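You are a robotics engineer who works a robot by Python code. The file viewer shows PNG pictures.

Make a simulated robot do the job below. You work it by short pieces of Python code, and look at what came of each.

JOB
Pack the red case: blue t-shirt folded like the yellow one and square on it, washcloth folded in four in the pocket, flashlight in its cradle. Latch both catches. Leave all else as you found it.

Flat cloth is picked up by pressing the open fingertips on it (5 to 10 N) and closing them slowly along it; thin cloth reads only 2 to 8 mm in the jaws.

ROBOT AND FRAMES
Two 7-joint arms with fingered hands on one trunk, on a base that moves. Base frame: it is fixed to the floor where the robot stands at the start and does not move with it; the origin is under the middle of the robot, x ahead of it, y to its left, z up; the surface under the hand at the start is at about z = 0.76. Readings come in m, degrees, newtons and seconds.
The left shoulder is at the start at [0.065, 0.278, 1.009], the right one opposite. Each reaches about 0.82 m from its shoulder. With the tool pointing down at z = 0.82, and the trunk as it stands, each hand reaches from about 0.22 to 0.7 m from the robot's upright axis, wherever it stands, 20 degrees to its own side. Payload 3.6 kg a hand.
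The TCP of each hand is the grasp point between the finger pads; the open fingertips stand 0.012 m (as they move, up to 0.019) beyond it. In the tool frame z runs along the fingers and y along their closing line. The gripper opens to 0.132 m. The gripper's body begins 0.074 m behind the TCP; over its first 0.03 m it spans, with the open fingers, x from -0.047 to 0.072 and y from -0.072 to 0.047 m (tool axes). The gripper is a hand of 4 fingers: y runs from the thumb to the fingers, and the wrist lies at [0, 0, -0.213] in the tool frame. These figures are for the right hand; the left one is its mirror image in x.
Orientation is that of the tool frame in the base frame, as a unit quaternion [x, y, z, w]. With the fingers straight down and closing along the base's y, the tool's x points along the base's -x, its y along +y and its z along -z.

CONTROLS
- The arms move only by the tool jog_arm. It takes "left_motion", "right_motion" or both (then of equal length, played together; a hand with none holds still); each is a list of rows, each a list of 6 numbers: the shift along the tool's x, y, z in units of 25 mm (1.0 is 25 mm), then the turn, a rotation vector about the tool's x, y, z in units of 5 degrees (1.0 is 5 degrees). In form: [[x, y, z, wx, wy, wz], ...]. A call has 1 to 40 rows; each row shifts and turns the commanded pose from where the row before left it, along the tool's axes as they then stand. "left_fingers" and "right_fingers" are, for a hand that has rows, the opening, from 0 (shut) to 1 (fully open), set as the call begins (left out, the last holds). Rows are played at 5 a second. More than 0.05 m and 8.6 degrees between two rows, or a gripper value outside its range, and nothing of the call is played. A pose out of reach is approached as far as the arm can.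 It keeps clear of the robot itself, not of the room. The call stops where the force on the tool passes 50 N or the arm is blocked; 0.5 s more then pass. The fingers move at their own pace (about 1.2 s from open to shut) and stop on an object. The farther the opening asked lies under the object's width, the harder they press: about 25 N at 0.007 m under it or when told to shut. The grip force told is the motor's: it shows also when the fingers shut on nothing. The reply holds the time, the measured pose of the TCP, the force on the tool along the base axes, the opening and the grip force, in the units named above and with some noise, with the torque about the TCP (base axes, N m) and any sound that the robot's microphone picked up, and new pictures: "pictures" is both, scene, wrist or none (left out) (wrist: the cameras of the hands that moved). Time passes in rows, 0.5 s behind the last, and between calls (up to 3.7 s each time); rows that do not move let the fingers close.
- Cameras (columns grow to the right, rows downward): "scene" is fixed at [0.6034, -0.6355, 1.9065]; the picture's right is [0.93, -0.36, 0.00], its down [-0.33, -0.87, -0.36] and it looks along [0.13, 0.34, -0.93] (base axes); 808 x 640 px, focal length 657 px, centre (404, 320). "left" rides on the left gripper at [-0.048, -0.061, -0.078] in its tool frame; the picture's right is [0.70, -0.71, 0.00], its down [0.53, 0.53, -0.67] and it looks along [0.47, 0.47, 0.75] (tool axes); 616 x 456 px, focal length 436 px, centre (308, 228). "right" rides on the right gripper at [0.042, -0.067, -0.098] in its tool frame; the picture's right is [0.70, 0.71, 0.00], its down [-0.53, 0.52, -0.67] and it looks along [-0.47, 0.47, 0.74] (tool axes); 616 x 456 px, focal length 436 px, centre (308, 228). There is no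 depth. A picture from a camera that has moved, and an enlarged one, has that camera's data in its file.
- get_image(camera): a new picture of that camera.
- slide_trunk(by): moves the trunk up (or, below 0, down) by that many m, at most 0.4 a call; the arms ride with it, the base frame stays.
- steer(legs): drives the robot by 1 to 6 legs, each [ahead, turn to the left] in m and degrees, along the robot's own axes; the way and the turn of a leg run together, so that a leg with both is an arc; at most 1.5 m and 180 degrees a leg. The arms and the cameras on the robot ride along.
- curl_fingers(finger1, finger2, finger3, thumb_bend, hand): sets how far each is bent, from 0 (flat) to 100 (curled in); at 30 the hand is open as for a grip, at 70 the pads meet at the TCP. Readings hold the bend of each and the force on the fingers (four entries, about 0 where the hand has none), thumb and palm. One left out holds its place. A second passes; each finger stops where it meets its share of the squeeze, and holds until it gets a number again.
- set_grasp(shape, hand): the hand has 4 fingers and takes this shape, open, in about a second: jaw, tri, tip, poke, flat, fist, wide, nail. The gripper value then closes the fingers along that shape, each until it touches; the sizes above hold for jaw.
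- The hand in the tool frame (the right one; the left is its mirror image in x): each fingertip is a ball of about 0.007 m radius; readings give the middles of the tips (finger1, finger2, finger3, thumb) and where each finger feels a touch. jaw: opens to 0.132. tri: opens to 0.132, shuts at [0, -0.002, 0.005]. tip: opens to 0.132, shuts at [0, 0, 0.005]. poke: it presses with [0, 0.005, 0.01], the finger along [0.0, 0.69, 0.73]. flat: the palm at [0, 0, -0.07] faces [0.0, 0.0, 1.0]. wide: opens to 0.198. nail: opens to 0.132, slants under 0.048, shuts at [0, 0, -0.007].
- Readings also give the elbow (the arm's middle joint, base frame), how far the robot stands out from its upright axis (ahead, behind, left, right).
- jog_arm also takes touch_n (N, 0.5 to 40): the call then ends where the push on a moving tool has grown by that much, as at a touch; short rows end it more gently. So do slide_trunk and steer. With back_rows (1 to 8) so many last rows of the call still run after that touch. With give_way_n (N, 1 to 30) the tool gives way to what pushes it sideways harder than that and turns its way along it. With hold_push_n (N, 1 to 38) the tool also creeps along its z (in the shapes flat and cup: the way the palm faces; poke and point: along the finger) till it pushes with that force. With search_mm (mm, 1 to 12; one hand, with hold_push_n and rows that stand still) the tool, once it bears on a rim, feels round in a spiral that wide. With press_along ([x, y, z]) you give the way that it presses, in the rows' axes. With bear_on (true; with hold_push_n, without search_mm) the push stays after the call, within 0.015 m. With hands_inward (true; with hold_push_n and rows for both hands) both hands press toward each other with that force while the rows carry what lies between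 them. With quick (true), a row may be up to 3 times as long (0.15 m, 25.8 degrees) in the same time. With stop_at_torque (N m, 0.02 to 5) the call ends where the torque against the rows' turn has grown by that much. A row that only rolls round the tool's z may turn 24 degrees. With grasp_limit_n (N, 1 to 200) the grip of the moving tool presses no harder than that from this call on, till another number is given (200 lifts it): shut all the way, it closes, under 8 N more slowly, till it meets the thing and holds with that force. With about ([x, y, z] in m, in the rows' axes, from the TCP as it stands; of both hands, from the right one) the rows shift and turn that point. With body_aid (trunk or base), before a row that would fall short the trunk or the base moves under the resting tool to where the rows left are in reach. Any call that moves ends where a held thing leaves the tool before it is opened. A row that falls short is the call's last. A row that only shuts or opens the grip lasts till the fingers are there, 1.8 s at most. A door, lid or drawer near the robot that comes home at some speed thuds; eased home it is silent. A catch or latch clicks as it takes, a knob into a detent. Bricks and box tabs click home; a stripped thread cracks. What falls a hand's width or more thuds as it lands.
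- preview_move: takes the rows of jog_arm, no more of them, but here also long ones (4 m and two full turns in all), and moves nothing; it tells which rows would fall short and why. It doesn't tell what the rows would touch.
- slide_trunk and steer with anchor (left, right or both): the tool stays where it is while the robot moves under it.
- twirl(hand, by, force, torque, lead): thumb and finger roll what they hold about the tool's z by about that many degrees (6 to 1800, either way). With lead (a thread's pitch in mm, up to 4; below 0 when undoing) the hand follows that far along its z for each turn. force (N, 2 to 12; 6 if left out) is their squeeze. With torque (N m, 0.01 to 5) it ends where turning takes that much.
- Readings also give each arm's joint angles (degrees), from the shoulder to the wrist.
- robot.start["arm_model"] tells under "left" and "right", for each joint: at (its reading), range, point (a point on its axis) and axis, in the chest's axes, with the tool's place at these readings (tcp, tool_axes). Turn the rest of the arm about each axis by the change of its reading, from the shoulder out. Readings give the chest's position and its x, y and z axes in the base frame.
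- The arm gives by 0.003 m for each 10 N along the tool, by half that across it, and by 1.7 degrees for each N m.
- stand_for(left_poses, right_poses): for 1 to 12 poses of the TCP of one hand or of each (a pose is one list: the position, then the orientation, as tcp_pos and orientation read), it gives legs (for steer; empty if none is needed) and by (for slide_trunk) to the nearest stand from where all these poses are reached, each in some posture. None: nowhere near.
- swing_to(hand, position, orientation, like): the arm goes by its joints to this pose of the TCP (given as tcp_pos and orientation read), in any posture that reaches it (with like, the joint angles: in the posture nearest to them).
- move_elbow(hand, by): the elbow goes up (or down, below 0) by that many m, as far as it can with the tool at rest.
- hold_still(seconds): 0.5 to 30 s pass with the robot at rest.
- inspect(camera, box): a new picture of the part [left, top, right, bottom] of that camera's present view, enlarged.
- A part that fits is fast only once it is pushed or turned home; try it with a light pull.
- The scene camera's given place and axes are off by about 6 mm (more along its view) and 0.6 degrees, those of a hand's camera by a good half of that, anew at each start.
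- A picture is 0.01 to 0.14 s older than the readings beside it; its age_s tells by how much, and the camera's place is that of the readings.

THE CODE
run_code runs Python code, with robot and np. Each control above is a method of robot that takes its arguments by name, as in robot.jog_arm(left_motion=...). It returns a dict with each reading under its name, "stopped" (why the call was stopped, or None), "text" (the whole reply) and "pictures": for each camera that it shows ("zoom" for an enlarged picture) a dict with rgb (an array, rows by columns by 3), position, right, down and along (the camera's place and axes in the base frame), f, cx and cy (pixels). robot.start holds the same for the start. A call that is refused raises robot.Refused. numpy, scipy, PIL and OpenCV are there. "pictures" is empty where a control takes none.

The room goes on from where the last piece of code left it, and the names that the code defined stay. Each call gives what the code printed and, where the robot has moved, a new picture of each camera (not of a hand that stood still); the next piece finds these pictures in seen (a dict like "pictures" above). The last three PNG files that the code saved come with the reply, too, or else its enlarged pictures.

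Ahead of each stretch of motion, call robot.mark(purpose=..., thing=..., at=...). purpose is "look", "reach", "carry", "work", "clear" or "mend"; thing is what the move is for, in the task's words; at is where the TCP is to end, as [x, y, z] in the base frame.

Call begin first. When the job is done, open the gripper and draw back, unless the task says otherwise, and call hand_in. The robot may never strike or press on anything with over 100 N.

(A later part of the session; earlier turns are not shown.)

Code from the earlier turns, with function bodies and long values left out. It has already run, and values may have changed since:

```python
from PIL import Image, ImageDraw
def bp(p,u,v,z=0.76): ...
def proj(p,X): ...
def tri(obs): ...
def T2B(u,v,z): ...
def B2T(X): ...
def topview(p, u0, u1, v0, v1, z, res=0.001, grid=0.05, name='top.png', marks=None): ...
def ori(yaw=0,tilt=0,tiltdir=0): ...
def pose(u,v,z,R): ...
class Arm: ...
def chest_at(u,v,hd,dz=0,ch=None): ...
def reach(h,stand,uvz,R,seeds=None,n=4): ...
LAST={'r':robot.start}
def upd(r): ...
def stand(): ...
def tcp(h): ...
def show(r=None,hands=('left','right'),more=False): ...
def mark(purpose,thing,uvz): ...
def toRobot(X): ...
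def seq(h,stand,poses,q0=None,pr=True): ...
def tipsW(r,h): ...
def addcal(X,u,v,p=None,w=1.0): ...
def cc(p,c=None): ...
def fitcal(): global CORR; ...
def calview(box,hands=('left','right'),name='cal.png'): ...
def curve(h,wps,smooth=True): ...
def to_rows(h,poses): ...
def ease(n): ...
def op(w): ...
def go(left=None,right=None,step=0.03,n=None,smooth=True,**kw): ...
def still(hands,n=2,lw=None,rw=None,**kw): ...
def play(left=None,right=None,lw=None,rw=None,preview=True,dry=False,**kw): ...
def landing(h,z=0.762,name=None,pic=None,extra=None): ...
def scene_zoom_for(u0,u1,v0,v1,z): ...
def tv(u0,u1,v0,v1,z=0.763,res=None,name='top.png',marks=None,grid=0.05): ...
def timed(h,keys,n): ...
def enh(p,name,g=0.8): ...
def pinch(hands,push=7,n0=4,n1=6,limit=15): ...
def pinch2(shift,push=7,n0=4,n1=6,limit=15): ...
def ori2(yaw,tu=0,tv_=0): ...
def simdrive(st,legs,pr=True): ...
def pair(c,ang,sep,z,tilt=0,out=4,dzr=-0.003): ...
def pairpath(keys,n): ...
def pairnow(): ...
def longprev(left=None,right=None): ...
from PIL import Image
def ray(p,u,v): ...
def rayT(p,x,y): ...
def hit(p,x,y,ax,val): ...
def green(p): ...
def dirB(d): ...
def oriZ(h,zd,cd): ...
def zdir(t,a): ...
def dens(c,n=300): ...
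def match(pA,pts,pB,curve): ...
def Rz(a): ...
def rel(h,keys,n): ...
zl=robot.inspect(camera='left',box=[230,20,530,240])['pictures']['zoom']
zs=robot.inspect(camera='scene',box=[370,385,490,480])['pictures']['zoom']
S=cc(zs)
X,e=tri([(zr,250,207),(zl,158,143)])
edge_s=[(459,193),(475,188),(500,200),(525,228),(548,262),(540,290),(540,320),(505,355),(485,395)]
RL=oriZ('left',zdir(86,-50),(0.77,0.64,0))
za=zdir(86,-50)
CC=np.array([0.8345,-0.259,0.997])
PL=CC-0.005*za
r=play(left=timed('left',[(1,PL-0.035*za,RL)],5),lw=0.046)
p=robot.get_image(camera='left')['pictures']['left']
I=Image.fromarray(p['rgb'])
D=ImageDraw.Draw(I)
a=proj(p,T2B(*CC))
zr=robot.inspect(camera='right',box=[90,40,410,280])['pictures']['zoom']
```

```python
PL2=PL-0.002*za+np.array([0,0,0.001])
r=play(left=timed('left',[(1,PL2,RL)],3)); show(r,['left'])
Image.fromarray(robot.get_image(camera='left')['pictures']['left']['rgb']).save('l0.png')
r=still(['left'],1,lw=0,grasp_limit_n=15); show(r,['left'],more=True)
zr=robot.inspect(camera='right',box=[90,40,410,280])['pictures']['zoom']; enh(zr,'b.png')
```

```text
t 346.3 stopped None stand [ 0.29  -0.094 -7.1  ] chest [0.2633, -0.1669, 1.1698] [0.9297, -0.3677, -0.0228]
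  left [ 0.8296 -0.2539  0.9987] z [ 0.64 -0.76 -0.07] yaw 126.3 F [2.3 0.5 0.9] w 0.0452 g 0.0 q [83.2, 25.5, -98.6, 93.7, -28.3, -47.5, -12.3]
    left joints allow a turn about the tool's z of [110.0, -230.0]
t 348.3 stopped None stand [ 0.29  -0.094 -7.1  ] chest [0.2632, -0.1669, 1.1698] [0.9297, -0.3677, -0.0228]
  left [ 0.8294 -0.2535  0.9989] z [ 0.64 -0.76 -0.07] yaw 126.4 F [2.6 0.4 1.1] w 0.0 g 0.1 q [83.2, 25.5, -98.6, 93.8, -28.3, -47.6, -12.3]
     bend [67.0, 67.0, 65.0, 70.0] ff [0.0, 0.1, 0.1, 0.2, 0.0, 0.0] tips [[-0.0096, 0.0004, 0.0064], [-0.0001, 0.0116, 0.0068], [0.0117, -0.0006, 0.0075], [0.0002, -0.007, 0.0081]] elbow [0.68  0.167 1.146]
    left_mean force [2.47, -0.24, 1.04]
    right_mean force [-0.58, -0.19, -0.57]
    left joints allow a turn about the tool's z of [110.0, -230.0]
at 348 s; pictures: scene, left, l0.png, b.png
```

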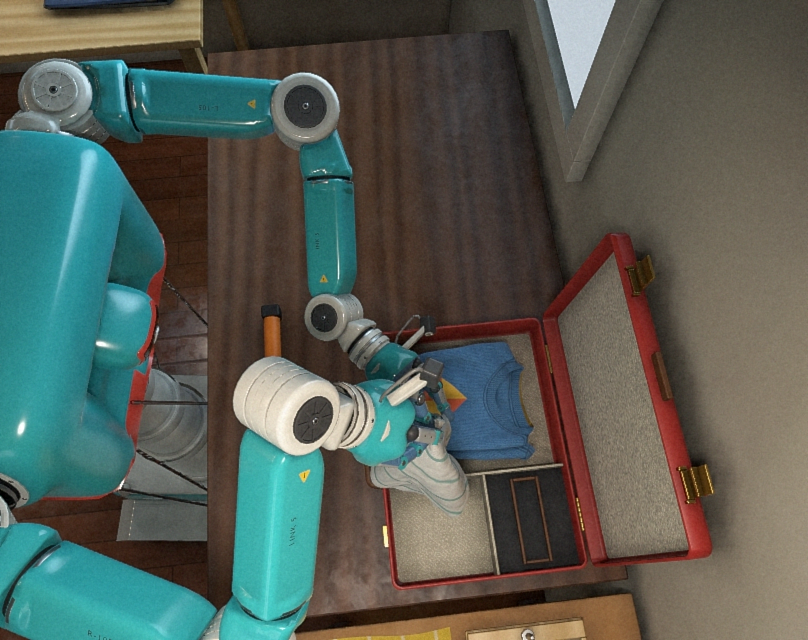

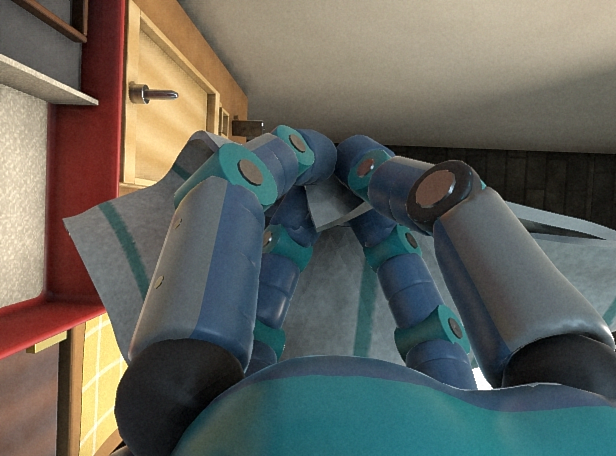

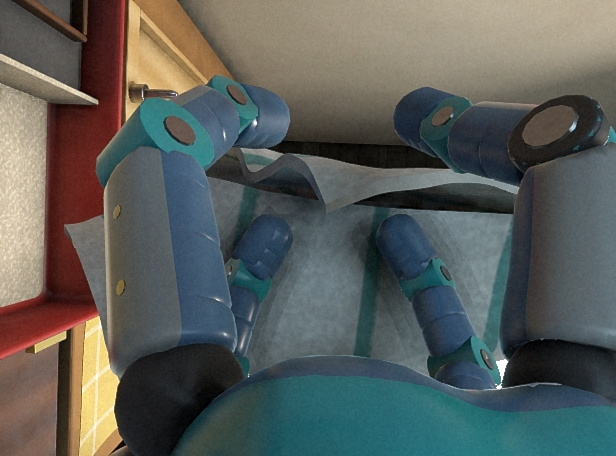

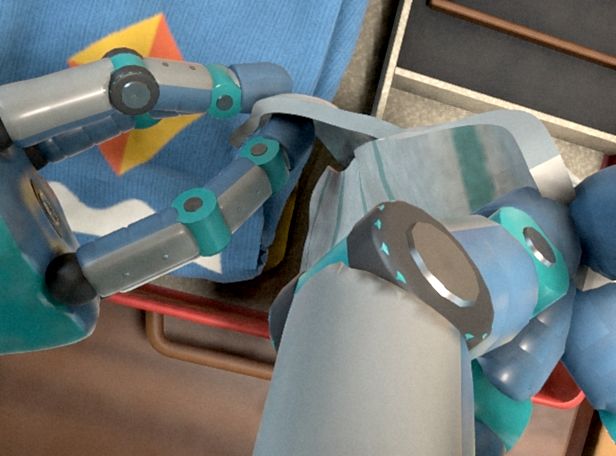

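```python
r=still(['left'],1,lw=0,grasp_limit_n=15); show(r,['left'],more=True)
Rr=tcp('right')[1]
y0=min(np.arange(-260,-140,1.0),key=lambda y:(ori2(y,35,0)*Rr.inv()).magnitude()); print(y0,np.degrees((ori2(y0,35,0)*Rr.inv()).magnitude()))
def Lori(tu,tv_):
    t=np.hypot(tu,tv_); return oriZ('left',zdir(t,np.degrees(np.arctan2(tv_,tu))),(1,0,0.0))
n=32
pr_=timed('right',[(0.25,(0.765,-0.335,1.17),ori2(y0*0.75,27,14)),(0.5,(0.71,-0.365,1.14),ori2(y0*0.5,15,25)),(0.75,(0.645,-0.38,1.10),ori2(y0*0.27,5,32)),(1,(0.60,-0.385,1.065),ori2(-10,0,35))],n)
pl_=timed('left',[(0.25,(0.80,-0.225,1.025),oriZ('left',zdir(78,-60),(0.87,0.5,0))),(0.5,(0.735,-0.197,1.055),oriZ('left',zdir(66,-73),(0.96,0.29,0))),(0.75,(0.655,-0.18,1.065),oriZ('left',zdir(56,-85),(1,0.09,0))),(1,(0.60,-0.174,1.065),Lori(0,-48))],n)
def tipd(a,b):
    return np.linalg.norm(T2B(*a[0])+a[1].apply([0,0,0.005])-T2B(*b[0])-b[1].apply([0,0,0.005]))
print(np.round([tipd(a,b) for a,b in zip(pl_,pr_)],3))
play(pl_,pr_,dry=True)
L=[pl_[-1]]+[(np.array(p),R) for p,R in [((0.54,-0.172,1.01),Lori(-8,-48)),((0.61,-0.172,0.965),Lori(-5,-45)),((0.68,-0.172,0.885),Lori(0,-42)),((0.63,-0.172,0.86),Lori(10,-40)),((0.57,-0.172,0.795),Lori(25,-35))]]
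Rw=[pr_[-1]]+[(np.array(p),R) for p,R in [((0.54,-0.385,1.01),ori2(-10,-8,32)),((0.61,-0.385,0.965),ori2(-10,-10,25)),((0.68,-0.385,0.885),ori2(-5,-10,15)),((0.63,-0.385,0.86),ori2(0,-10,10)),((0.575,-0.385,0.787),ori2(0,0,5))]]
longprev(pl_[3::4]+L[1:],pr_[3::4]+Rw[1:])
```

```text
t 350.6 stopped None stand [ 0.29  -0.094 -7.1  ] chest [0.2632, -0.1669, 1.1698] [0.9297, -0.3677, -0.0228]
  left [ 0.8294 -0.2535  0.9989] z [ 0.64 -0.76 -0.07] yaw 126.4 F [2.3 0.4 1.3] w 0.0 g 15.0 q [83.2, 25.5, -98.6, 93.8, -28.3, -47.6, -12.3]
     bend [68.0, 68.0, 67.0, 70.0] ff [0.0, 0.0, 0.0, 0.1, 0.0, 0.0] tips [[-0.0081, -0.0003, 0.0063], [-0.0006, 0.0077, 0.0072], [0.0102, -0.0001, 0.0069], [-0.0001, -0.0063, 0.0072]] elbow [0.68  0.167 1.146]
    left_mean force [2.34, -0.19, 1.35]
    right_mean force [-0.46, -0.04, -0.75]
    left joints allow a turn about the tool's z of [110.0, -230.0]
-207.0 0.34473471497550573
[0.19  0.188 0.187 0.185 0.184 0.182 0.181 0.18  0.179 0.179 0.178 0.178 0.179 0.18  0.182 0.183 0.185 0.187 0.188 0.19  0.192 0.194 0.196 0.197 0.198 0.2
 0.201 0.202 0.203 0.204 0.204 0.204]
32 rows: every row is in reach

every row is in reach
at 351 s; pictures: scene
```

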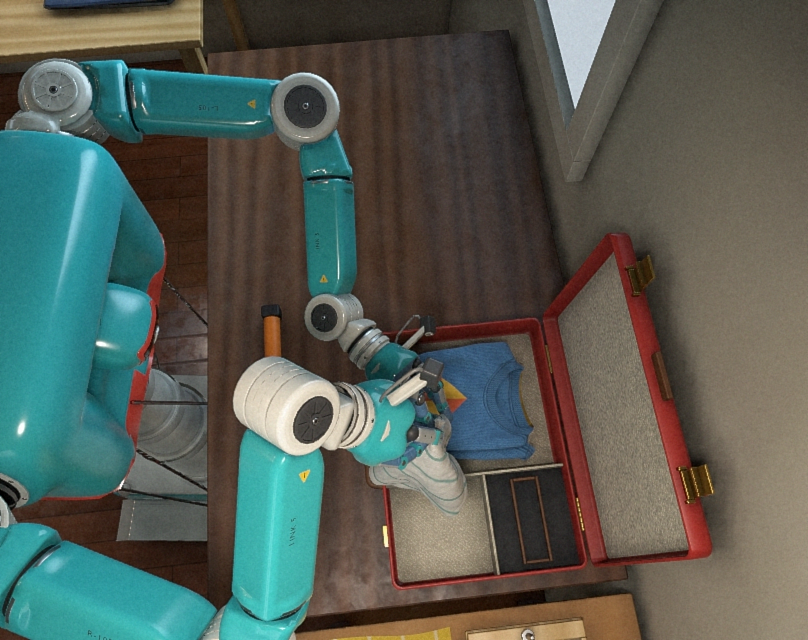

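```python
pr_=timed('right',[(0.25,(0.765,-0.335,1.17),ori2(y0*0.75,27,14)),(0.5,(0.71,-0.365,1.14),ori2(y0*0.5,15,25)),(0.75,(0.645,-0.377,1.10),ori2(y0*0.27,5,32)),(1,(0.60,-0.380,1.065),ori2(-10,0,35))],n)
pl_=timed('left',[(0.25,(0.80,-0.225,1.025),oriZ('left',zdir(78,-60),(0.87,0.5,0))),(0.5,(0.735,-0.197,1.055),oriZ('left',zdir(66,-73),(0.96,0.29,0))),(0.75,(0.655,-0.182,1.065),oriZ('left',zdir(56,-85),(1,0.09,0))),(1,(0.60,-0.177,1.065),Lori(0,-48))],n)
mark('mend','washcloth',(0.60,-0.38,1.065))
r=play(pl_,pr_); show(r,['left','right'],more=True)
zs=robot.inspect(camera='scene',box=[190,280,390,540])['pictures']['zoom']; Image.fromarray(zs['rgb']).save('a.png')
```

```text
t 357.6 stopped None stand [ 0.29  -0.094 -7.1  ] chest [0.263, -0.1668, 1.1691] [0.9297, -0.3677, -0.0228]
  left [ 0.6004 -0.1765  1.0649] z [-0.   -0.74 -0.67] yaw 56.2 F [1.6 0.7 0.3] w 0.0 g 15.1 q [131.4, 42.6, -117.9, 130.8, -1.7, -6.1, -13.7]
     bend [68.0, 68.0, 66.0, 70.0] ff [0.1, 0.0, 0.0, 0.1, 0.0, 0.1] tips [[-0.0081, -0.0003, 0.0063], [-0.0006, 0.0077, 0.0072], [0.011, -0.0004, 0.0078], [-0.0002, -0.0052, 0.0061]] elbow [0.602 0.195 1.404]
  right [ 0.5993 -0.381   1.0639] z [-0.    0.57 -0.82] yaw -11.7 F [ 0.2 -0.  -0.7] w 0.0 g 14.8 q [35.4, 62.2, -5.9, 123.4, 110.8, -97.9, -25.7]
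     bend [67.0, 71.0, 71.0, 70.0] ff [0.0, 0.0, 0.1, 0.0, 0.0, 0.1] tips [[0.0092, 0.0001, 0.0081], [-0.0004, 0.0057, 0.0034], [-0.0037, 0.0003, 0.0035], [-0.0001, -0.0073, 0.006]] elbow [ 0.413 -0.652  1.077]
    left joints allow a turn about the tool's z of [240.0, -280.0]
    right joints allow a turn about the tool's z of [210.0, -150.0]
at 358 s; pictures: scene, right, left, a.png
```

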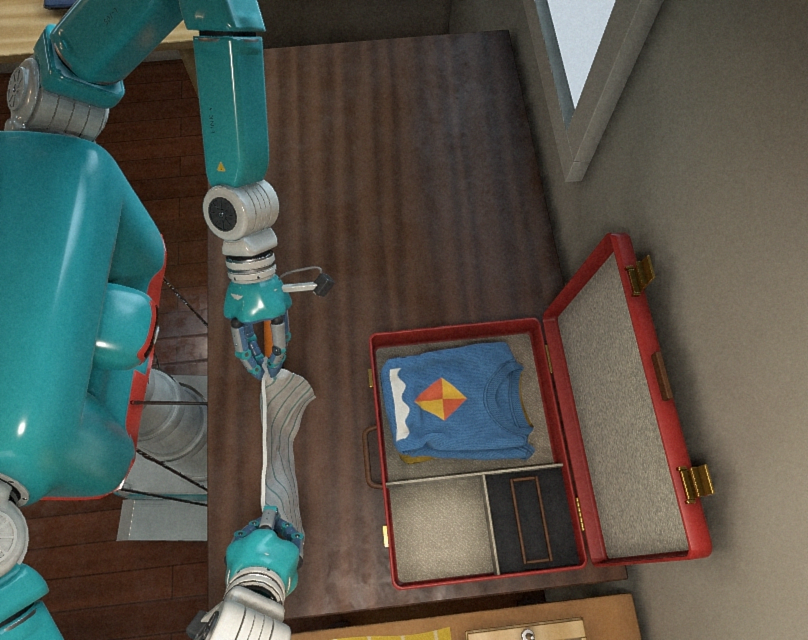

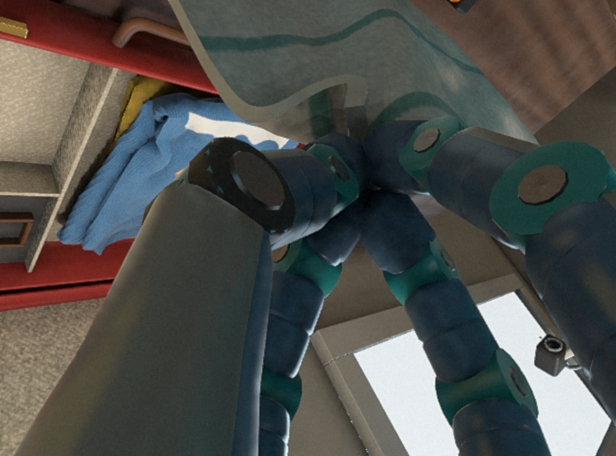

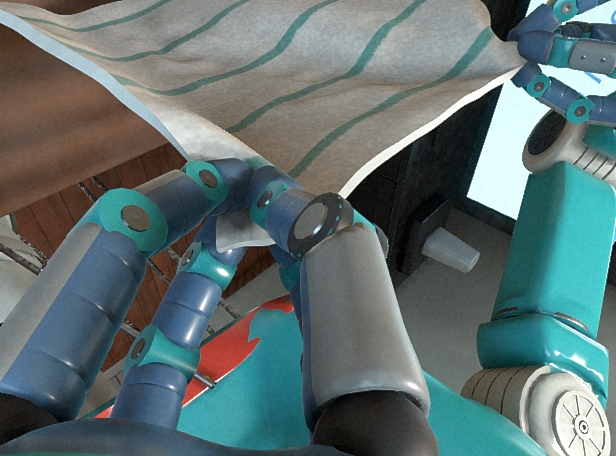

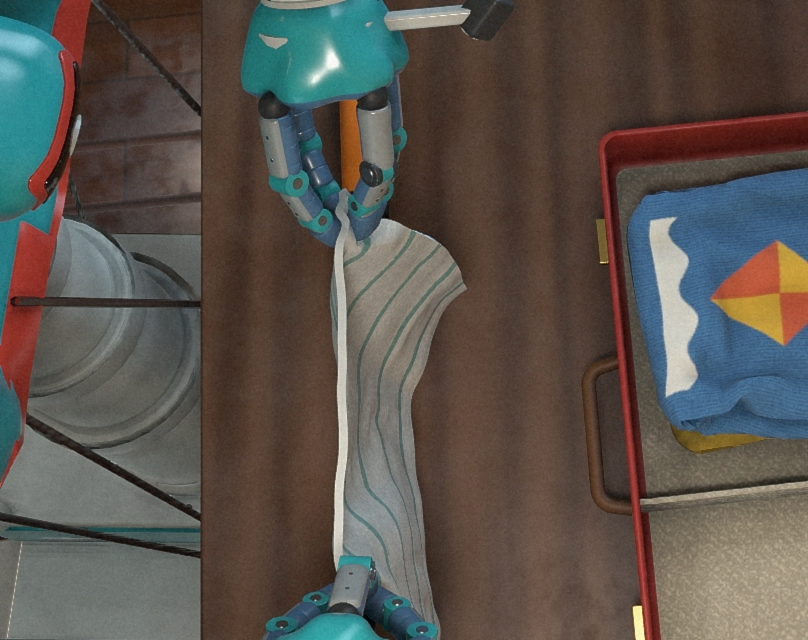

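```python
zs=robot.inspect(camera='scene',box=[215,340,375,570])['pictures']['zoom']; enh(zs,'a.png'); S=cc(zs)
pl=robot.get_image(camera='left')['pictures']['left']; enh(pl,'l.png')
pr=robot.get_image(camera='right')['pictures']['right']; enh(pr,'r.png')
for x,y in [(350,195),(400,155),(450,115),(500,80),(520,66)]:
    print(hit(pl,x,y,0,0.60).round(3))
print(LAST['r']['text'][:0])
```

```text
[ 0.6   -0.206  1.079]
[ 0.6   -0.236  1.078]
[ 0.6   -0.274  1.077]
[ 0.6   -0.319  1.077]
[ 0.6   -0.341  1.077]
at 359 s; pictures: a.png, l.png, r.png
```

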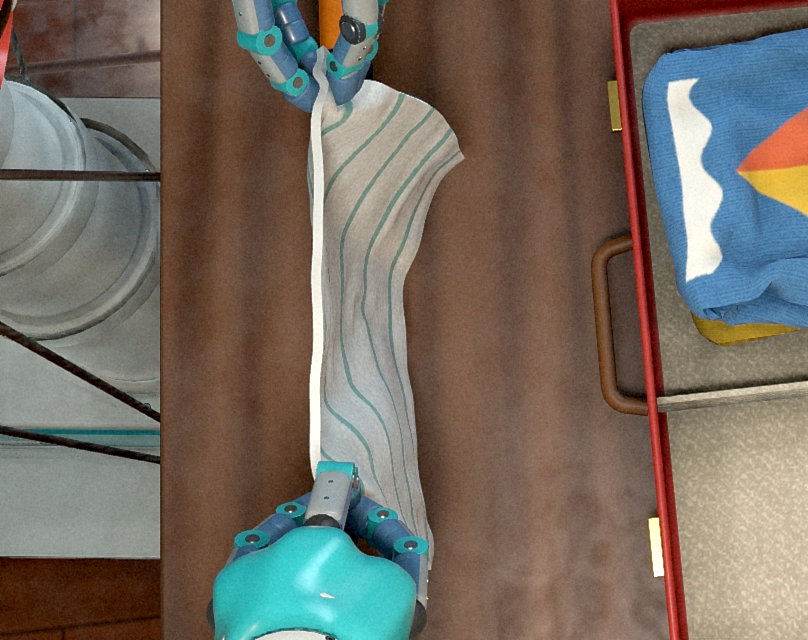

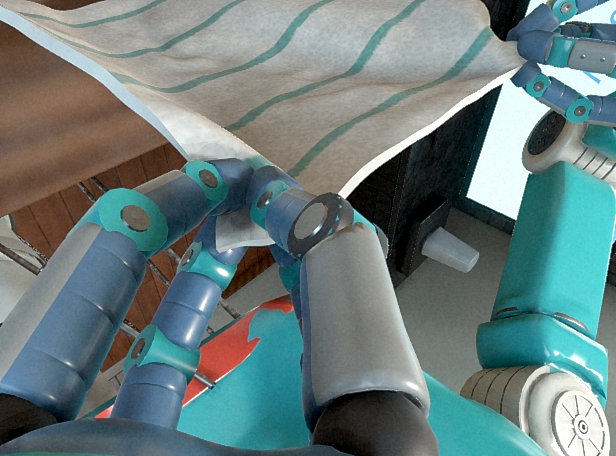

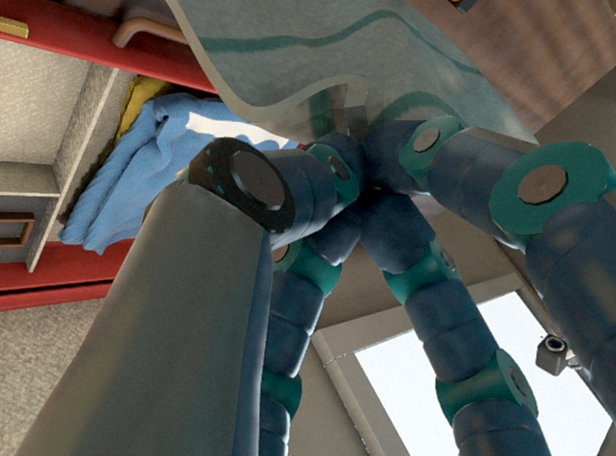

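```python
keys=[(0.22,0.665,1.045,0),(0.38,0.682,1.005,0),(0.55,0.645,0.975,-5),(0.78,0.595,0.93,-10),(1,0.55,0.887,-15)]
pl_=timed('left',[(s,(u,-0.176,z_),Lori(tu,-46)) for s,u,z_,tu in keys],22)
pr_=timed('right',[(s,(u,-0.380,z_),ori2(-10,tu,33)) for s,u,z_,tu in keys],22)
print(np.round([tipd(a,b) for a,b in zip(pl_,pr_)],3)[::3])
mark('work','washcloth',(0.55,-0.38,0.887))
r=play(pl_,pr_); show(r,['left','right'])
tv(0.46,0.76,-0.47,-0.09,z=0.763)
```

```text
[0.198 0.198 0.198 0.198 0.198 0.198 0.198 0.198]
t 363.4 stopped None stand [ 0.29  -0.094 -7.1  ] chest [0.2629, -0.1668, 1.1691] [0.9297, -0.3677, -0.0227]
  left [ 0.55  -0.177  0.887] z [-0.23 -0.71 -0.67] yaw 48.8 F [1.2 0.4 0.4] w 0.0 g 15.4 q [98.9, 29.6, -118.1, 121.6, -14.3, -9.7, -25.3]
  right [ 0.5504 -0.3795  0.8872] z [-0.24  0.54 -0.81] yaw -16.1 F [ 0.1  0.  -0.6] w 0.0 g 15.5 q [18.0, 57.5, -21.3, 120.0, 97.2, -93.3, -39.0]
    left joints allow a turn about the tool's z of [150.0, -340.0]
    right joints allow a turn about the tool's z of [210.0, -130.0]
at 363 s; pictures: scene, right, left, top.png
```

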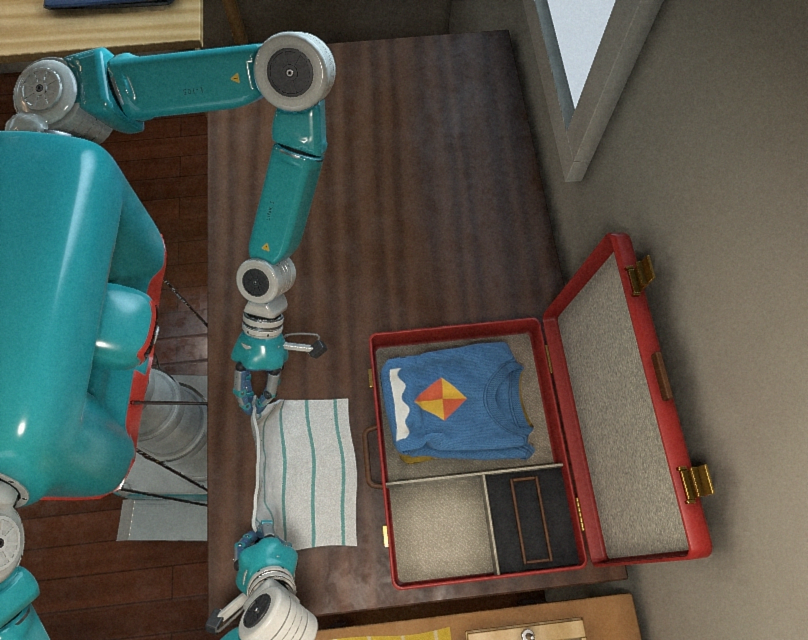

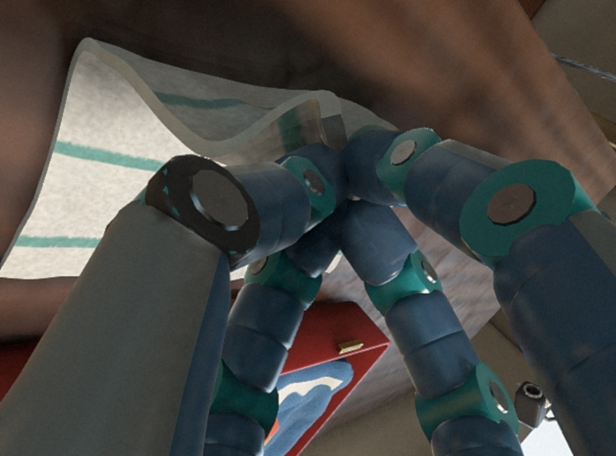

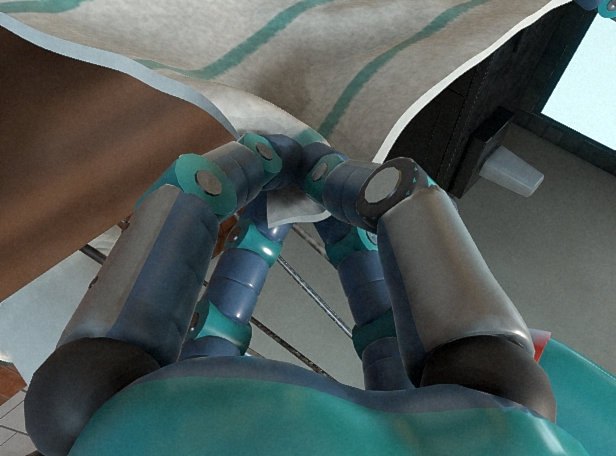

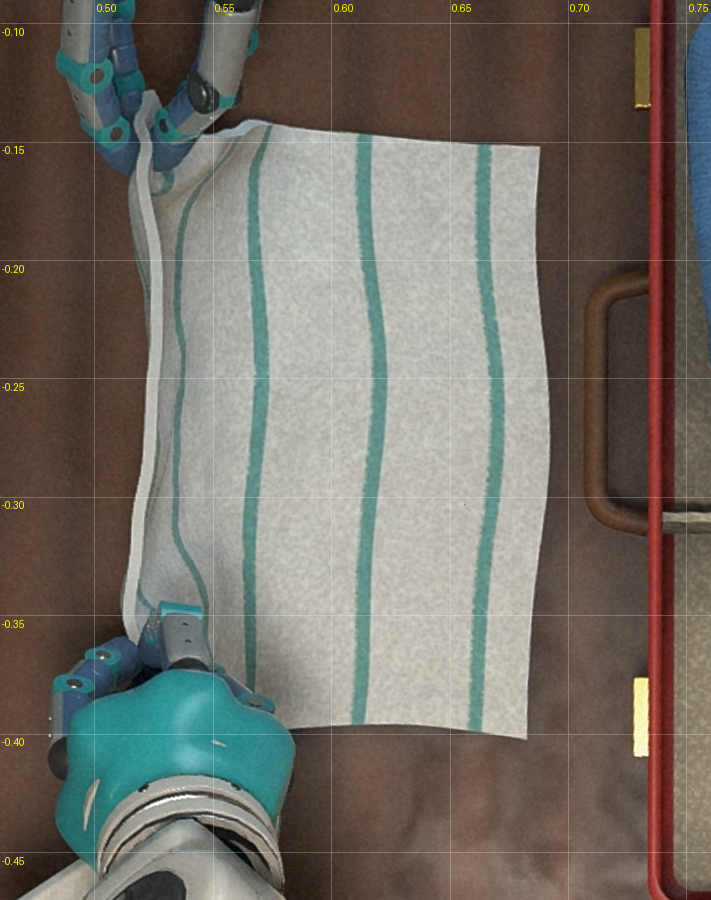

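```python
keys=[(0.2,0.566,0.867,-14,44,32),(0.48,0.610,0.853,-12,40,30),(0.75,0.643,0.824,-10,35,27),(1,0.659,0.793,-8,30,24)]
pl_=timed('left',[(s,(u,-0.174-0.001*s,z_),Lori(tu*0.7,-lv)) for s,u,z_,tu,lv,rv in keys],12)
pr_=timed('right',[(s,(u,-0.377+0.001*s,z_),ori2(-10,tu*1.4,rv)) for s,u,z_,tu,lv,rv in keys],12)
print(np.round([tipd(a,b) for a,b in zip(pl_,pr_)],3)[::2])
print('left camera at end',B2T(T2B(*pl_[-1][0])+pl_[-1][1].apply([-0.048,-0.061,-0.078])).round(3))
mark('work','washcloth',(0.659,-0.376,0.793))
r=play(pl_,pr_); show(r,['left','right'])
tv(0.46,0.76,-0.47,-0.09,z=0.767)
```

```text
[0.196 0.197 0.196 0.196 0.196 0.196]
left camera at end [ 0.743 -0.148  0.859]
t 366.3 stopped None stand [ 0.29  -0.094 -7.1  ] chest [0.263, -0.167, 1.1691] [0.9297, -0.3677, -0.0228]
  left [ 0.659  -0.1755  0.7929] z [-0.1  -0.5  -0.86] yaw 47.3 F [1.3 0.1 0.3] w 0.0 g 14.8 q [102.4, 14.4, -130.8, 94.9, -7.6, 2.3, -21.0]
  right [ 0.6581 -0.3753  0.7923] z [-0.19  0.41 -0.89] yaw -12.8 F [ 0.3 -0.  -0.5] w 0.0 g 15.1 q [32.0, 44.0, -36.1, 93.1, 79.9, -90.7, -49.6]
    left joints allow a turn about the tool's z of [220.0, -230.0]
    right joints allow a turn about the tool's z of [230.0, -120.0]
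at 366 s; pictures: scene, right, left, top.png
```

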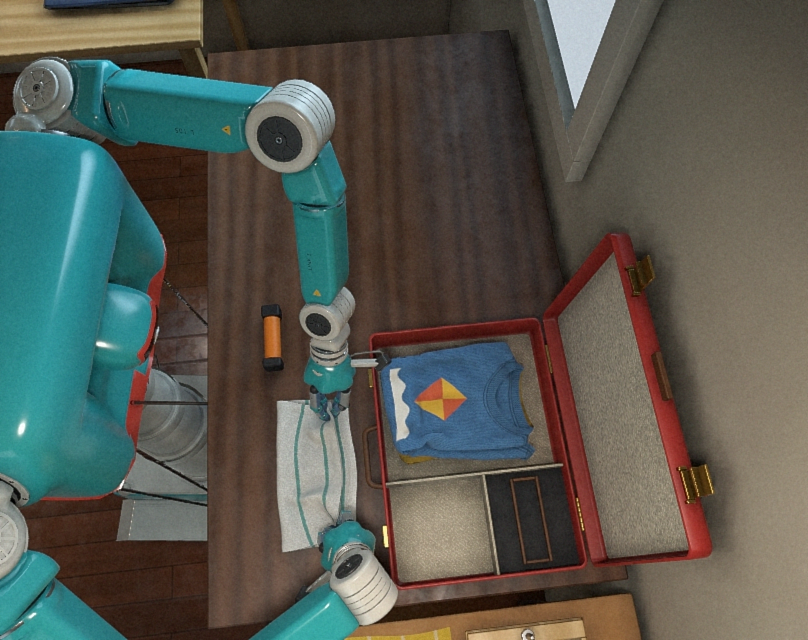

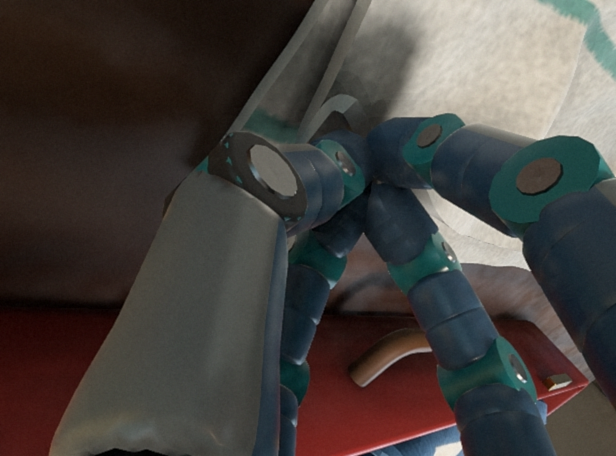

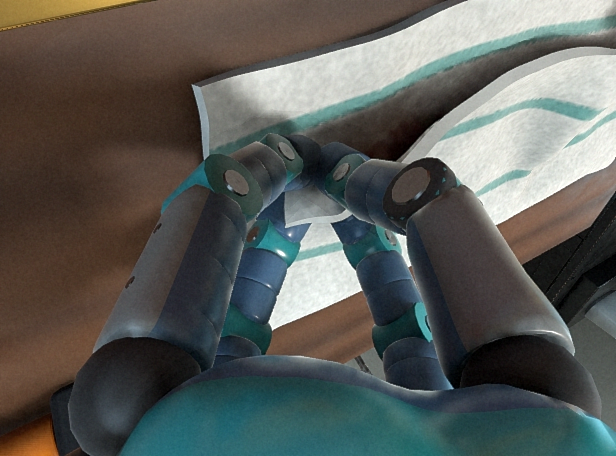

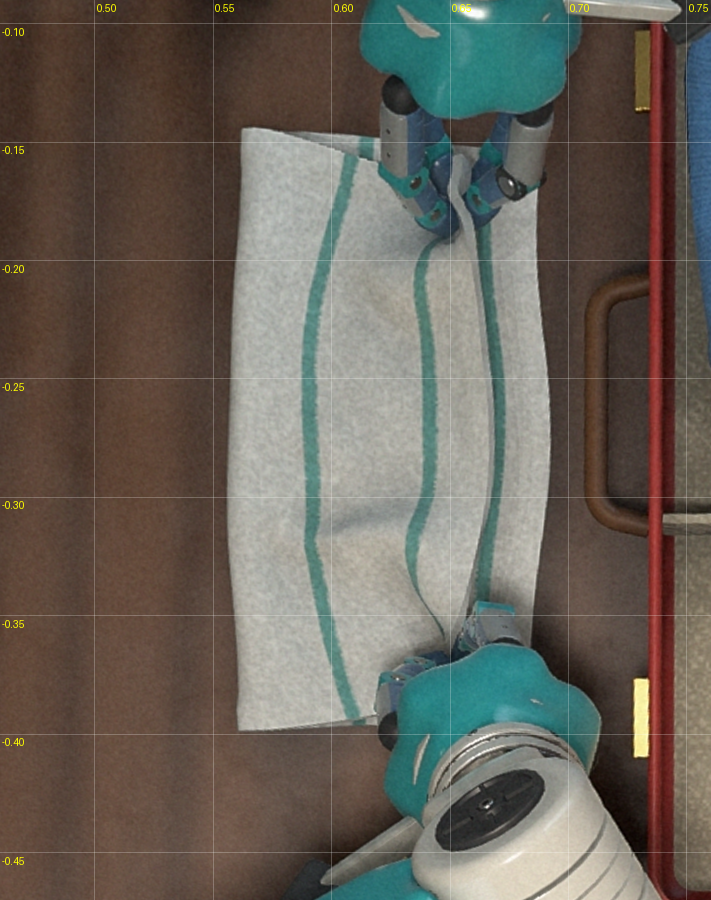

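```python
RL=Lori(-5,-30); RR=ori2(-10,-10,24)
r=play([(np.array([0.663,-0.173,0.791]),RL),(np.array([0.667,-0.172,0.787]),RL)],[(np.array([0.662,-0.377,0.791]),RR),(np.array([0.666,-0.378,0.787]),RR)]); show(r,['left','right'])
tv(0.46,0.76,-0.47,-0.09,z=0.767,name='top0.png')
mark('clear','washcloth',(0.65,-0.40,0.86))
Lp=[(0.667,-0.171,0.789),(0.668,-0.167,0.795),(0.669,-0.16,0.808),(0.666,-0.15,0.828),(0.66,-0.138,0.85),(0.652,-0.125,0.87),(0.645,-0.115,0.884),(0.642,-0.11,0.89)]
Rp=[(0.666,-0.379,0.789),(0.667,-0.382,0.795),(0.669,-0.387,0.808),(0.667,-0.394,0.828),(0.66,-0.402,0.846),(0.652,-0.41,0.86),(0.645,-0.416,0.868),(0.642,-0.418,0.87)]
r=play([(np.array(p),RL) for p in Lp],[(np.array(p),ori2(-10-4*max(i-2,0),-10+2*max(i-2,0),24)) for i,p in enumerate(Rp)],lw=0.04,rw=0.036); show(r,['left','right'])
tv(0.46,0.76,-0.47,-0.09,z=0.767)
```

```text
t 367.1 stopped None stand [ 0.29  -0.094 -7.1  ] chest [0.2632, -0.1668, 1.1691] [0.9297, -0.3677, -0.0229]
  left [ 0.6671 -0.1717  0.7875] z [-0.09 -0.5  -0.86] yaw 47.8 F [1.1 0.4 0.5] w 0.0 g 15.2 q [101.2, 14.8, -131.0, 93.7, -8.2, 2.5, -21.5]
  right [ 0.6668 -0.3775  0.7873] z [-0.17  0.41 -0.9 ] yaw -13.0 F [ 0.1 -0.2 -0.6] w 0.0 g 14.8 q [32.3, 43.6, -36.1, 91.5, 79.0, -89.4, -50.7]
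    left joints allow a turn about the tool's z of [220.0, -250.0]
    right joints allow a turn about the tool's z of [230.0, -120.0]
t 369.2 stopped None stand [ 0.29  -0.094 -7.1  ] chest [0.263, -0.1668, 1.1691] [0.9297, -0.3677, -0.0228]
  left [ 0.6409 -0.1102  0.8899] z [-0.08 -0.5  -0.86] yaw 47.4 F [1.6 0.6 0.5] w 0.0396 g 0.1 q [117.0, 29.7, -132.8, 117.6, -7.8, -0.3, -20.6]
  right [ 0.6413 -0.4188  0.8702] z [ 0.    0.41 -0.91] yaw -32.3 F [ 0.3 -0.3 -0.8] w 0.0372 g 0.1 q [24.7, 56.4, -23.7, 111.5, 82.8, -88.7, -25.8]
    left joints allow a turn about the tool's z of [230.0, -290.0]
    right joints allow a turn about the tool's z of [200.0, -140.0]
at 369 s; pictures: scene, right, left, top0.png, top.png
```

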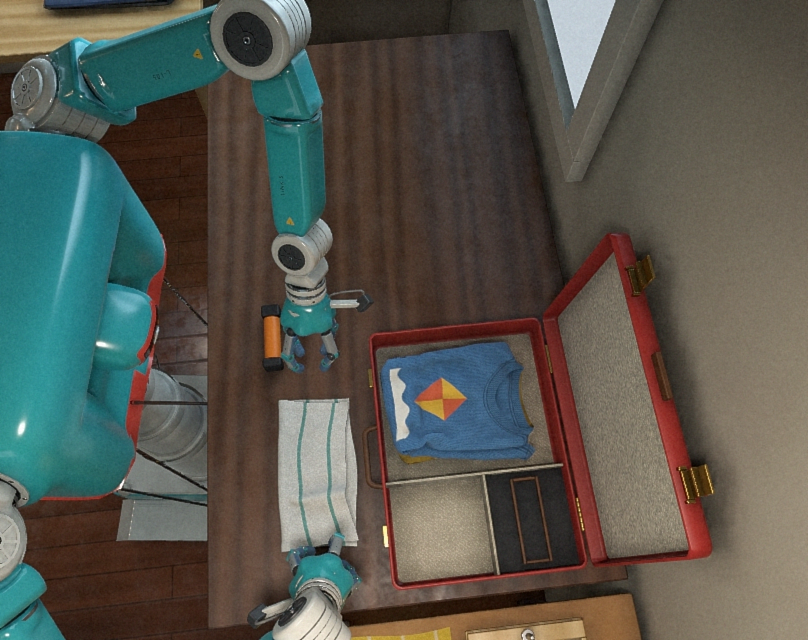

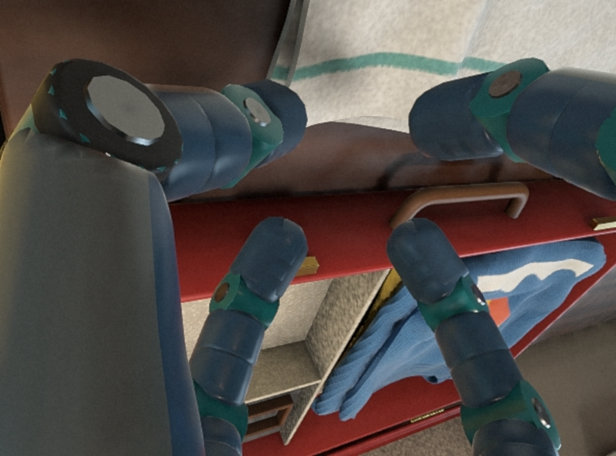

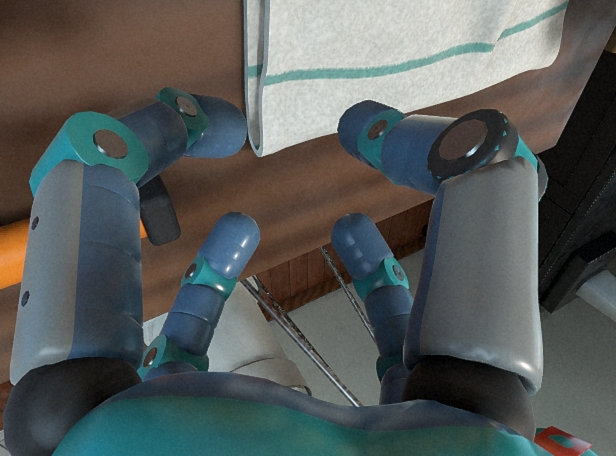

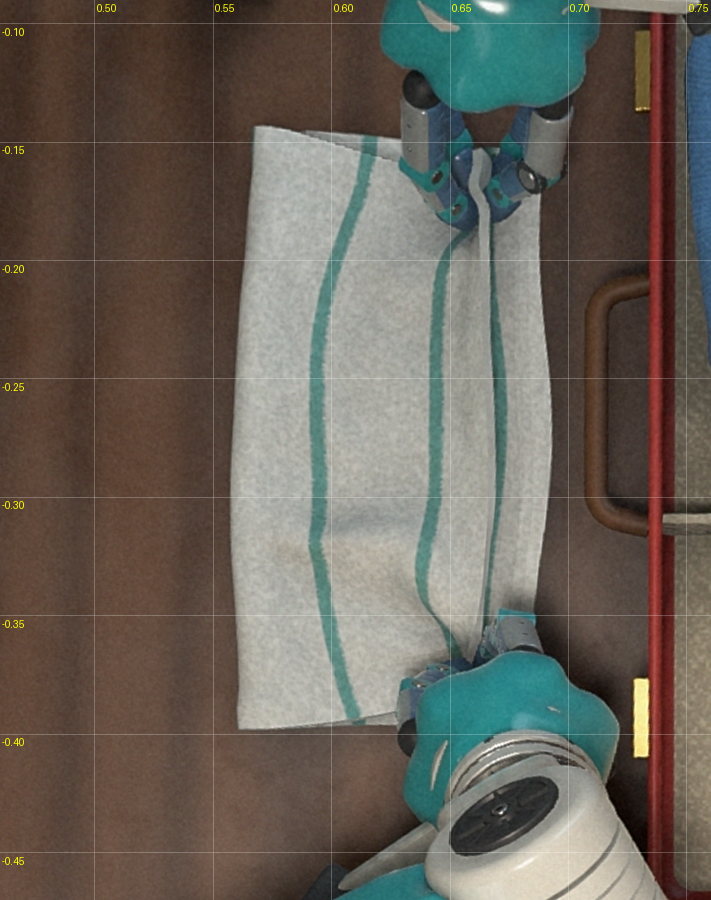

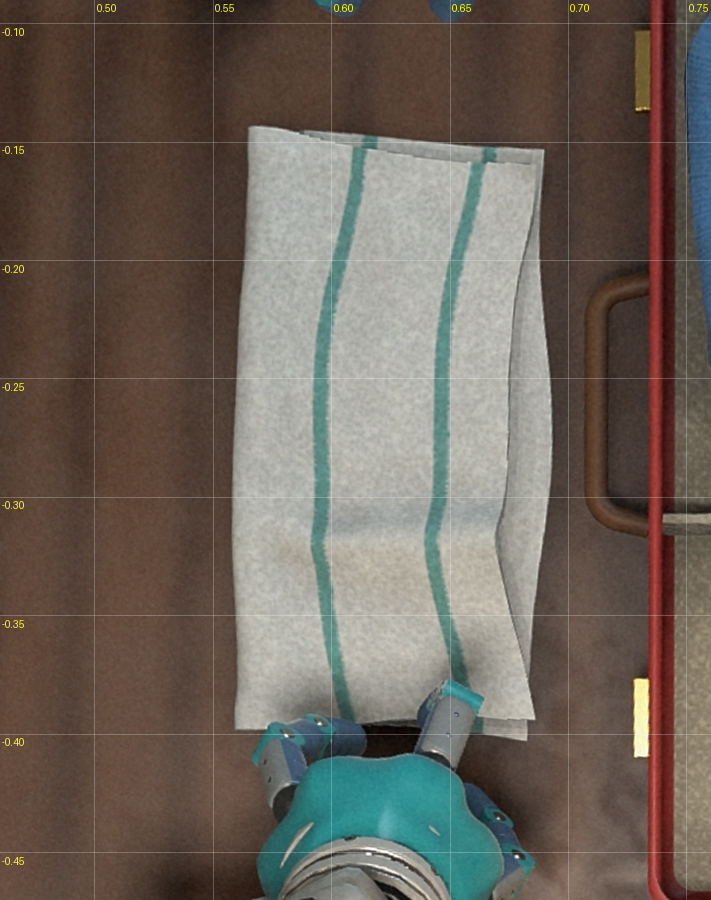

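```python
mark('reach','washcloth',(0.624,-0.186,0.778))
R=ori2(-45,0,0)
pl_=timed('left',[(0.55,(0.655,-0.02,0.925),oriZ('left',zdir(52,-75),(0.96,0.26,0.1))),(1,(0.66,0.0,0.93),oriZ('left',zdir(62,-70),(0.93,0.37,0.15)))],13)
pr_=timed('right',[(0.5,(0.63,-0.27,0.855),ori2(-45,0,10)),(0.82,(0.624,-0.192,0.82),R),(1,(0.624,-0.186,0.79),R)],13)
r=play(pl_,pr_,rw=0.047); show(r,['left','right'])
landing('right',z=0.773)
```

```text
t 372.2 stopped None stand [ 0.29  -0.094 -7.1  ] chest [0.263, -0.1667, 1.1695] [0.9297, -0.3677, -0.0226]
  left [0.6597 0.0004 0.9293] z [ 0.31 -0.83 -0.47] yaw 79.6 F [1.8 0.5 0.4] w 0.0396 g 0.0 q [80.6, 74.3, -117.4, 137.4, -46.0, -22.1, -23.6]
  right [ 0.6238 -0.1856  0.7892] z [-0. -0. -1.] yaw -44.8 F [ 0.4  0.1 -0.7] w 0.0476 g 0.0 q [50.6, 21.7, -67.2, 103.9, 53.7, -96.4, 31.6]
    left joints allow a turn about the tool's z of [170.0, -360.0]
    right joints allow a turn about the tool's z of [160.0, -220.0]
at 372 s; pictures: scene, right, left, right_land.png
```

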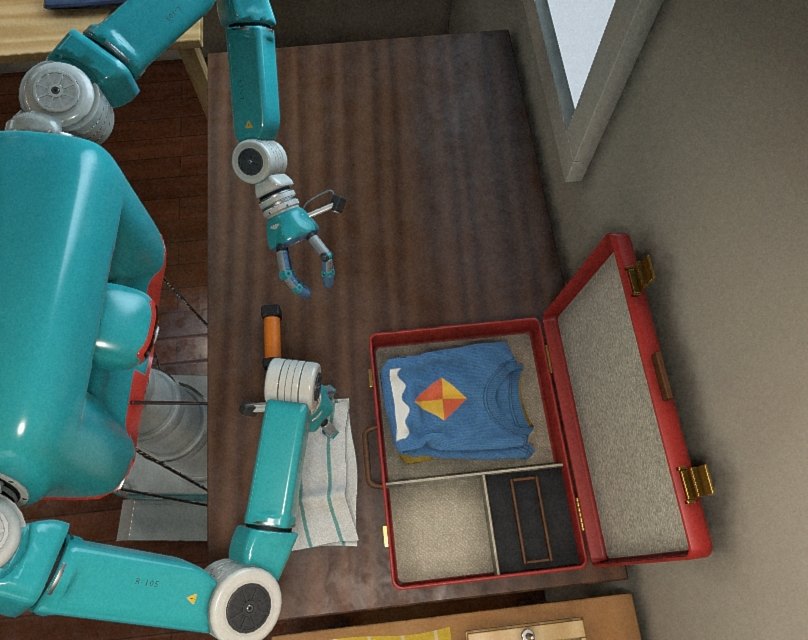

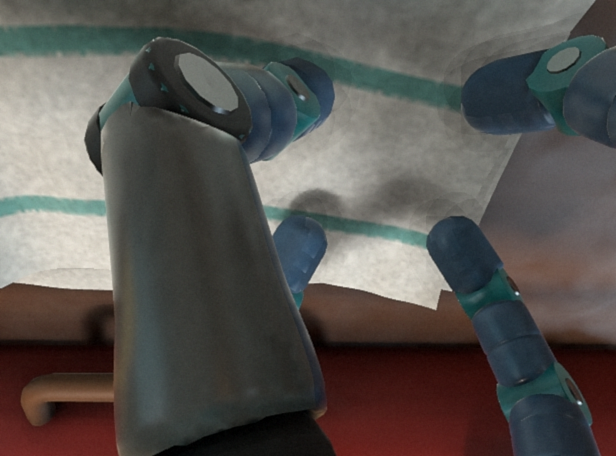

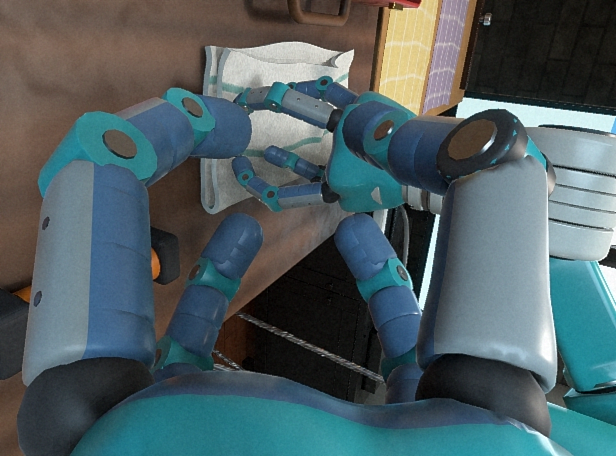

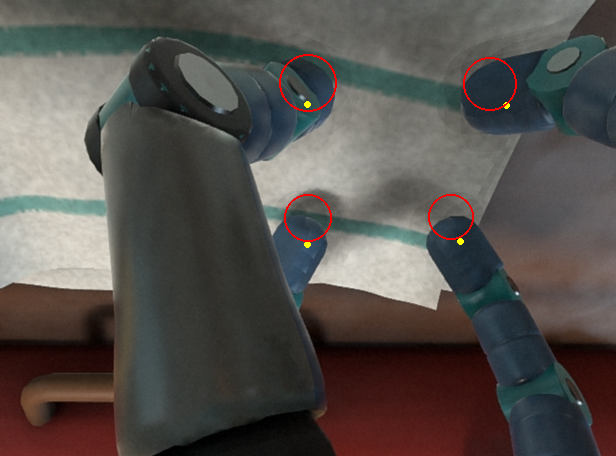

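```python
r=play(right=[(np.array([0.622,-0.186,0.782]),R)]); show(r,['right'])
pinch2({'right':(0,0)},push=7,limit=15)
zl=robot.inspect(camera='left',box=[170,20,400,220])['pictures']['zoom']; Image.fromarray(zl['rgb']).save('l.png')
```

```text
t 373.2 stopped None stand [ 0.29  -0.094 -7.1  ] chest [0.263, -0.1667, 1.1695] [0.9297, -0.3677, -0.0226]
  right [ 0.6219 -0.1857  0.7818] z [-0. -0. -1.] yaw -45.3 F [-0.  -0.3 -0.2] w 0.0476 g 0.0 q [49.9, 21.6, -67.7, 103.5, 52.9, -95.8, 31.8]
    right joints allow a turn about the tool's z of [160.0, -220.0]
t 374.5 stopped None stand [ 0.29  -0.094 -7.1  ] chest [0.2626, -0.1666, 1.1695] [0.9297, -0.3677, -0.0223]
  right [ 0.6219 -0.1851  0.777 ] z [-0. -0. -1.] yaw -45.3 F [-0.4 -1.   6.8] w 0.0462 g 0.0 q [49.6, 21.5, -68.1, 102.9, 52.4, -95.0, 31.5]
t 376.2 stopped None stand [ 0.29  -0.094 -7.1  ] chest [0.2625, -0.1664, 1.1695] [0.9297, -0.3677, -0.0221]
  right [ 0.6217 -0.1849  0.7784] z [ 0.  0. -1.] yaw -45.3 F [0.  0.  8.4] w 0.0096 g 3.1 q [49.6, 21.5, -68.0, 103.0, 52.5, -95.1, 31.6]
t 376.9 stopped None stand [ 0.29  -0.094 -7.1  ] chest [0.2627, -0.1665, 1.1695] [0.9297, -0.3677, -0.0223]
  right [ 0.6218 -0.1854  0.7771] z [-0. -0. -1.] yaw -45.3 F [-0.1  0.2  6.5] w 0.0108 g 15.0 q [49.6, 21.5, -68.0, 102.9, 52.4, -95.0, 31.5]
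     bend [66.0, 67.0, 65.0, 68.0] ff [0.1, 0.0, 0.1, 0.0, 0.0, 0.0] tips [[0.0134, 0.0005, 0.0042], [0.0, 0.012, 0.0041], [-0.0146, -0.0012, 0.0044], [0.0001, -0.0103, 0.005]] elbow [ 0.53  -0.46   0.984]
at 377 s; pictures: scene, right, l.png
```

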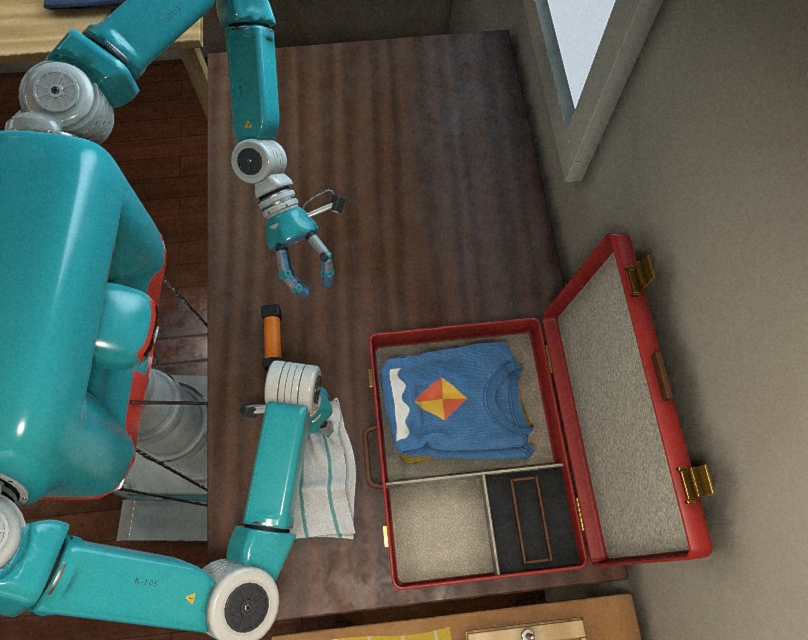

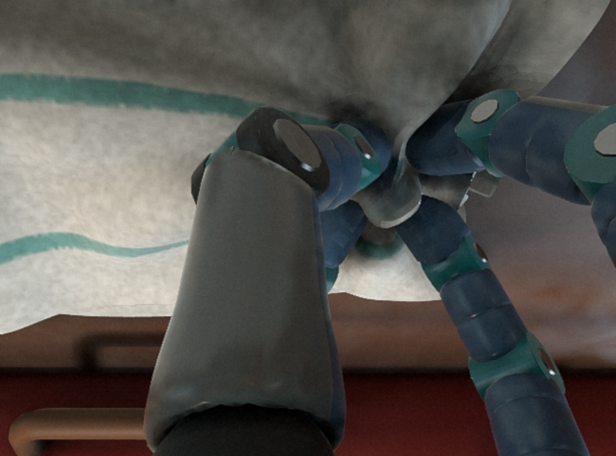

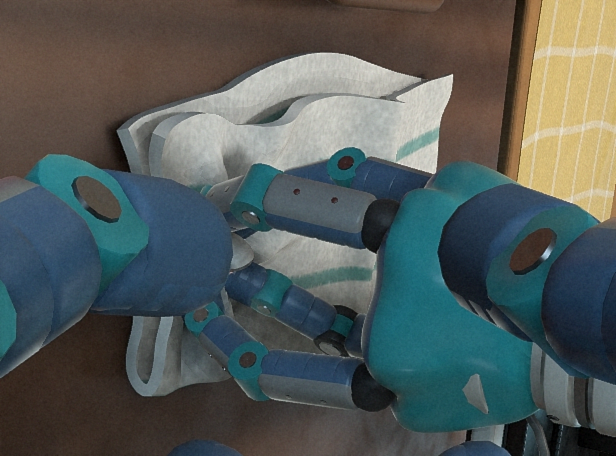

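```python
mark('work','washcloth',(0.623,-0.325,0.804))
ps=timed('right',[(0.35,(0.622,-0.197,0.81),ori2(-45,0,6)),(0.7,(0.622,-0.225,0.833),ori2(-45,0,15)),(1,(0.622,-0.256,0.841),ori2(-45,0,22))],9)
r=play(right=ps); show(r,['right'],more=True)
zl=robot.inspect(camera='left',box=[170,20,400,220])['pictures']['zoom']; Image.fromarray(zl['rgb']).save('l.png')
tv(0.50,0.76,-0.45,-0.13,z=0.765)
```

```text
t 379.1 stopped None stand [ 0.29  -0.094 -7.1  ] chest [0.263, -0.1668, 1.1695] [0.9297, -0.3677, -0.0227]
  right [ 0.6224 -0.2572  0.8373] z [-0.01  0.38 -0.93] yaw -47.2 F [ 0.2 -0.3 -0.5] w 0.0108 g 14.9 q [38.5, 43.7, -50.1, 118.4, 68.4, -80.9, 16.3]
     bend [66.0, 68.0, 66.0, 68.0] ff [0.0, 0.0, 0.1, 0.0, 0.0, 0.0] tips [[0.0134, 0.0005, 0.0042], [0.0001, 0.0112, 0.0035], [-0.0146, -0.0012, 0.0044], [0.0002, -0.0088, 0.005]] elbow [ 0.463 -0.576  1.   ]
    right joints allow a turn about the tool's z of [170.0, -190.0]
at 379 s; pictures: scene, right, l.png, top.png
```

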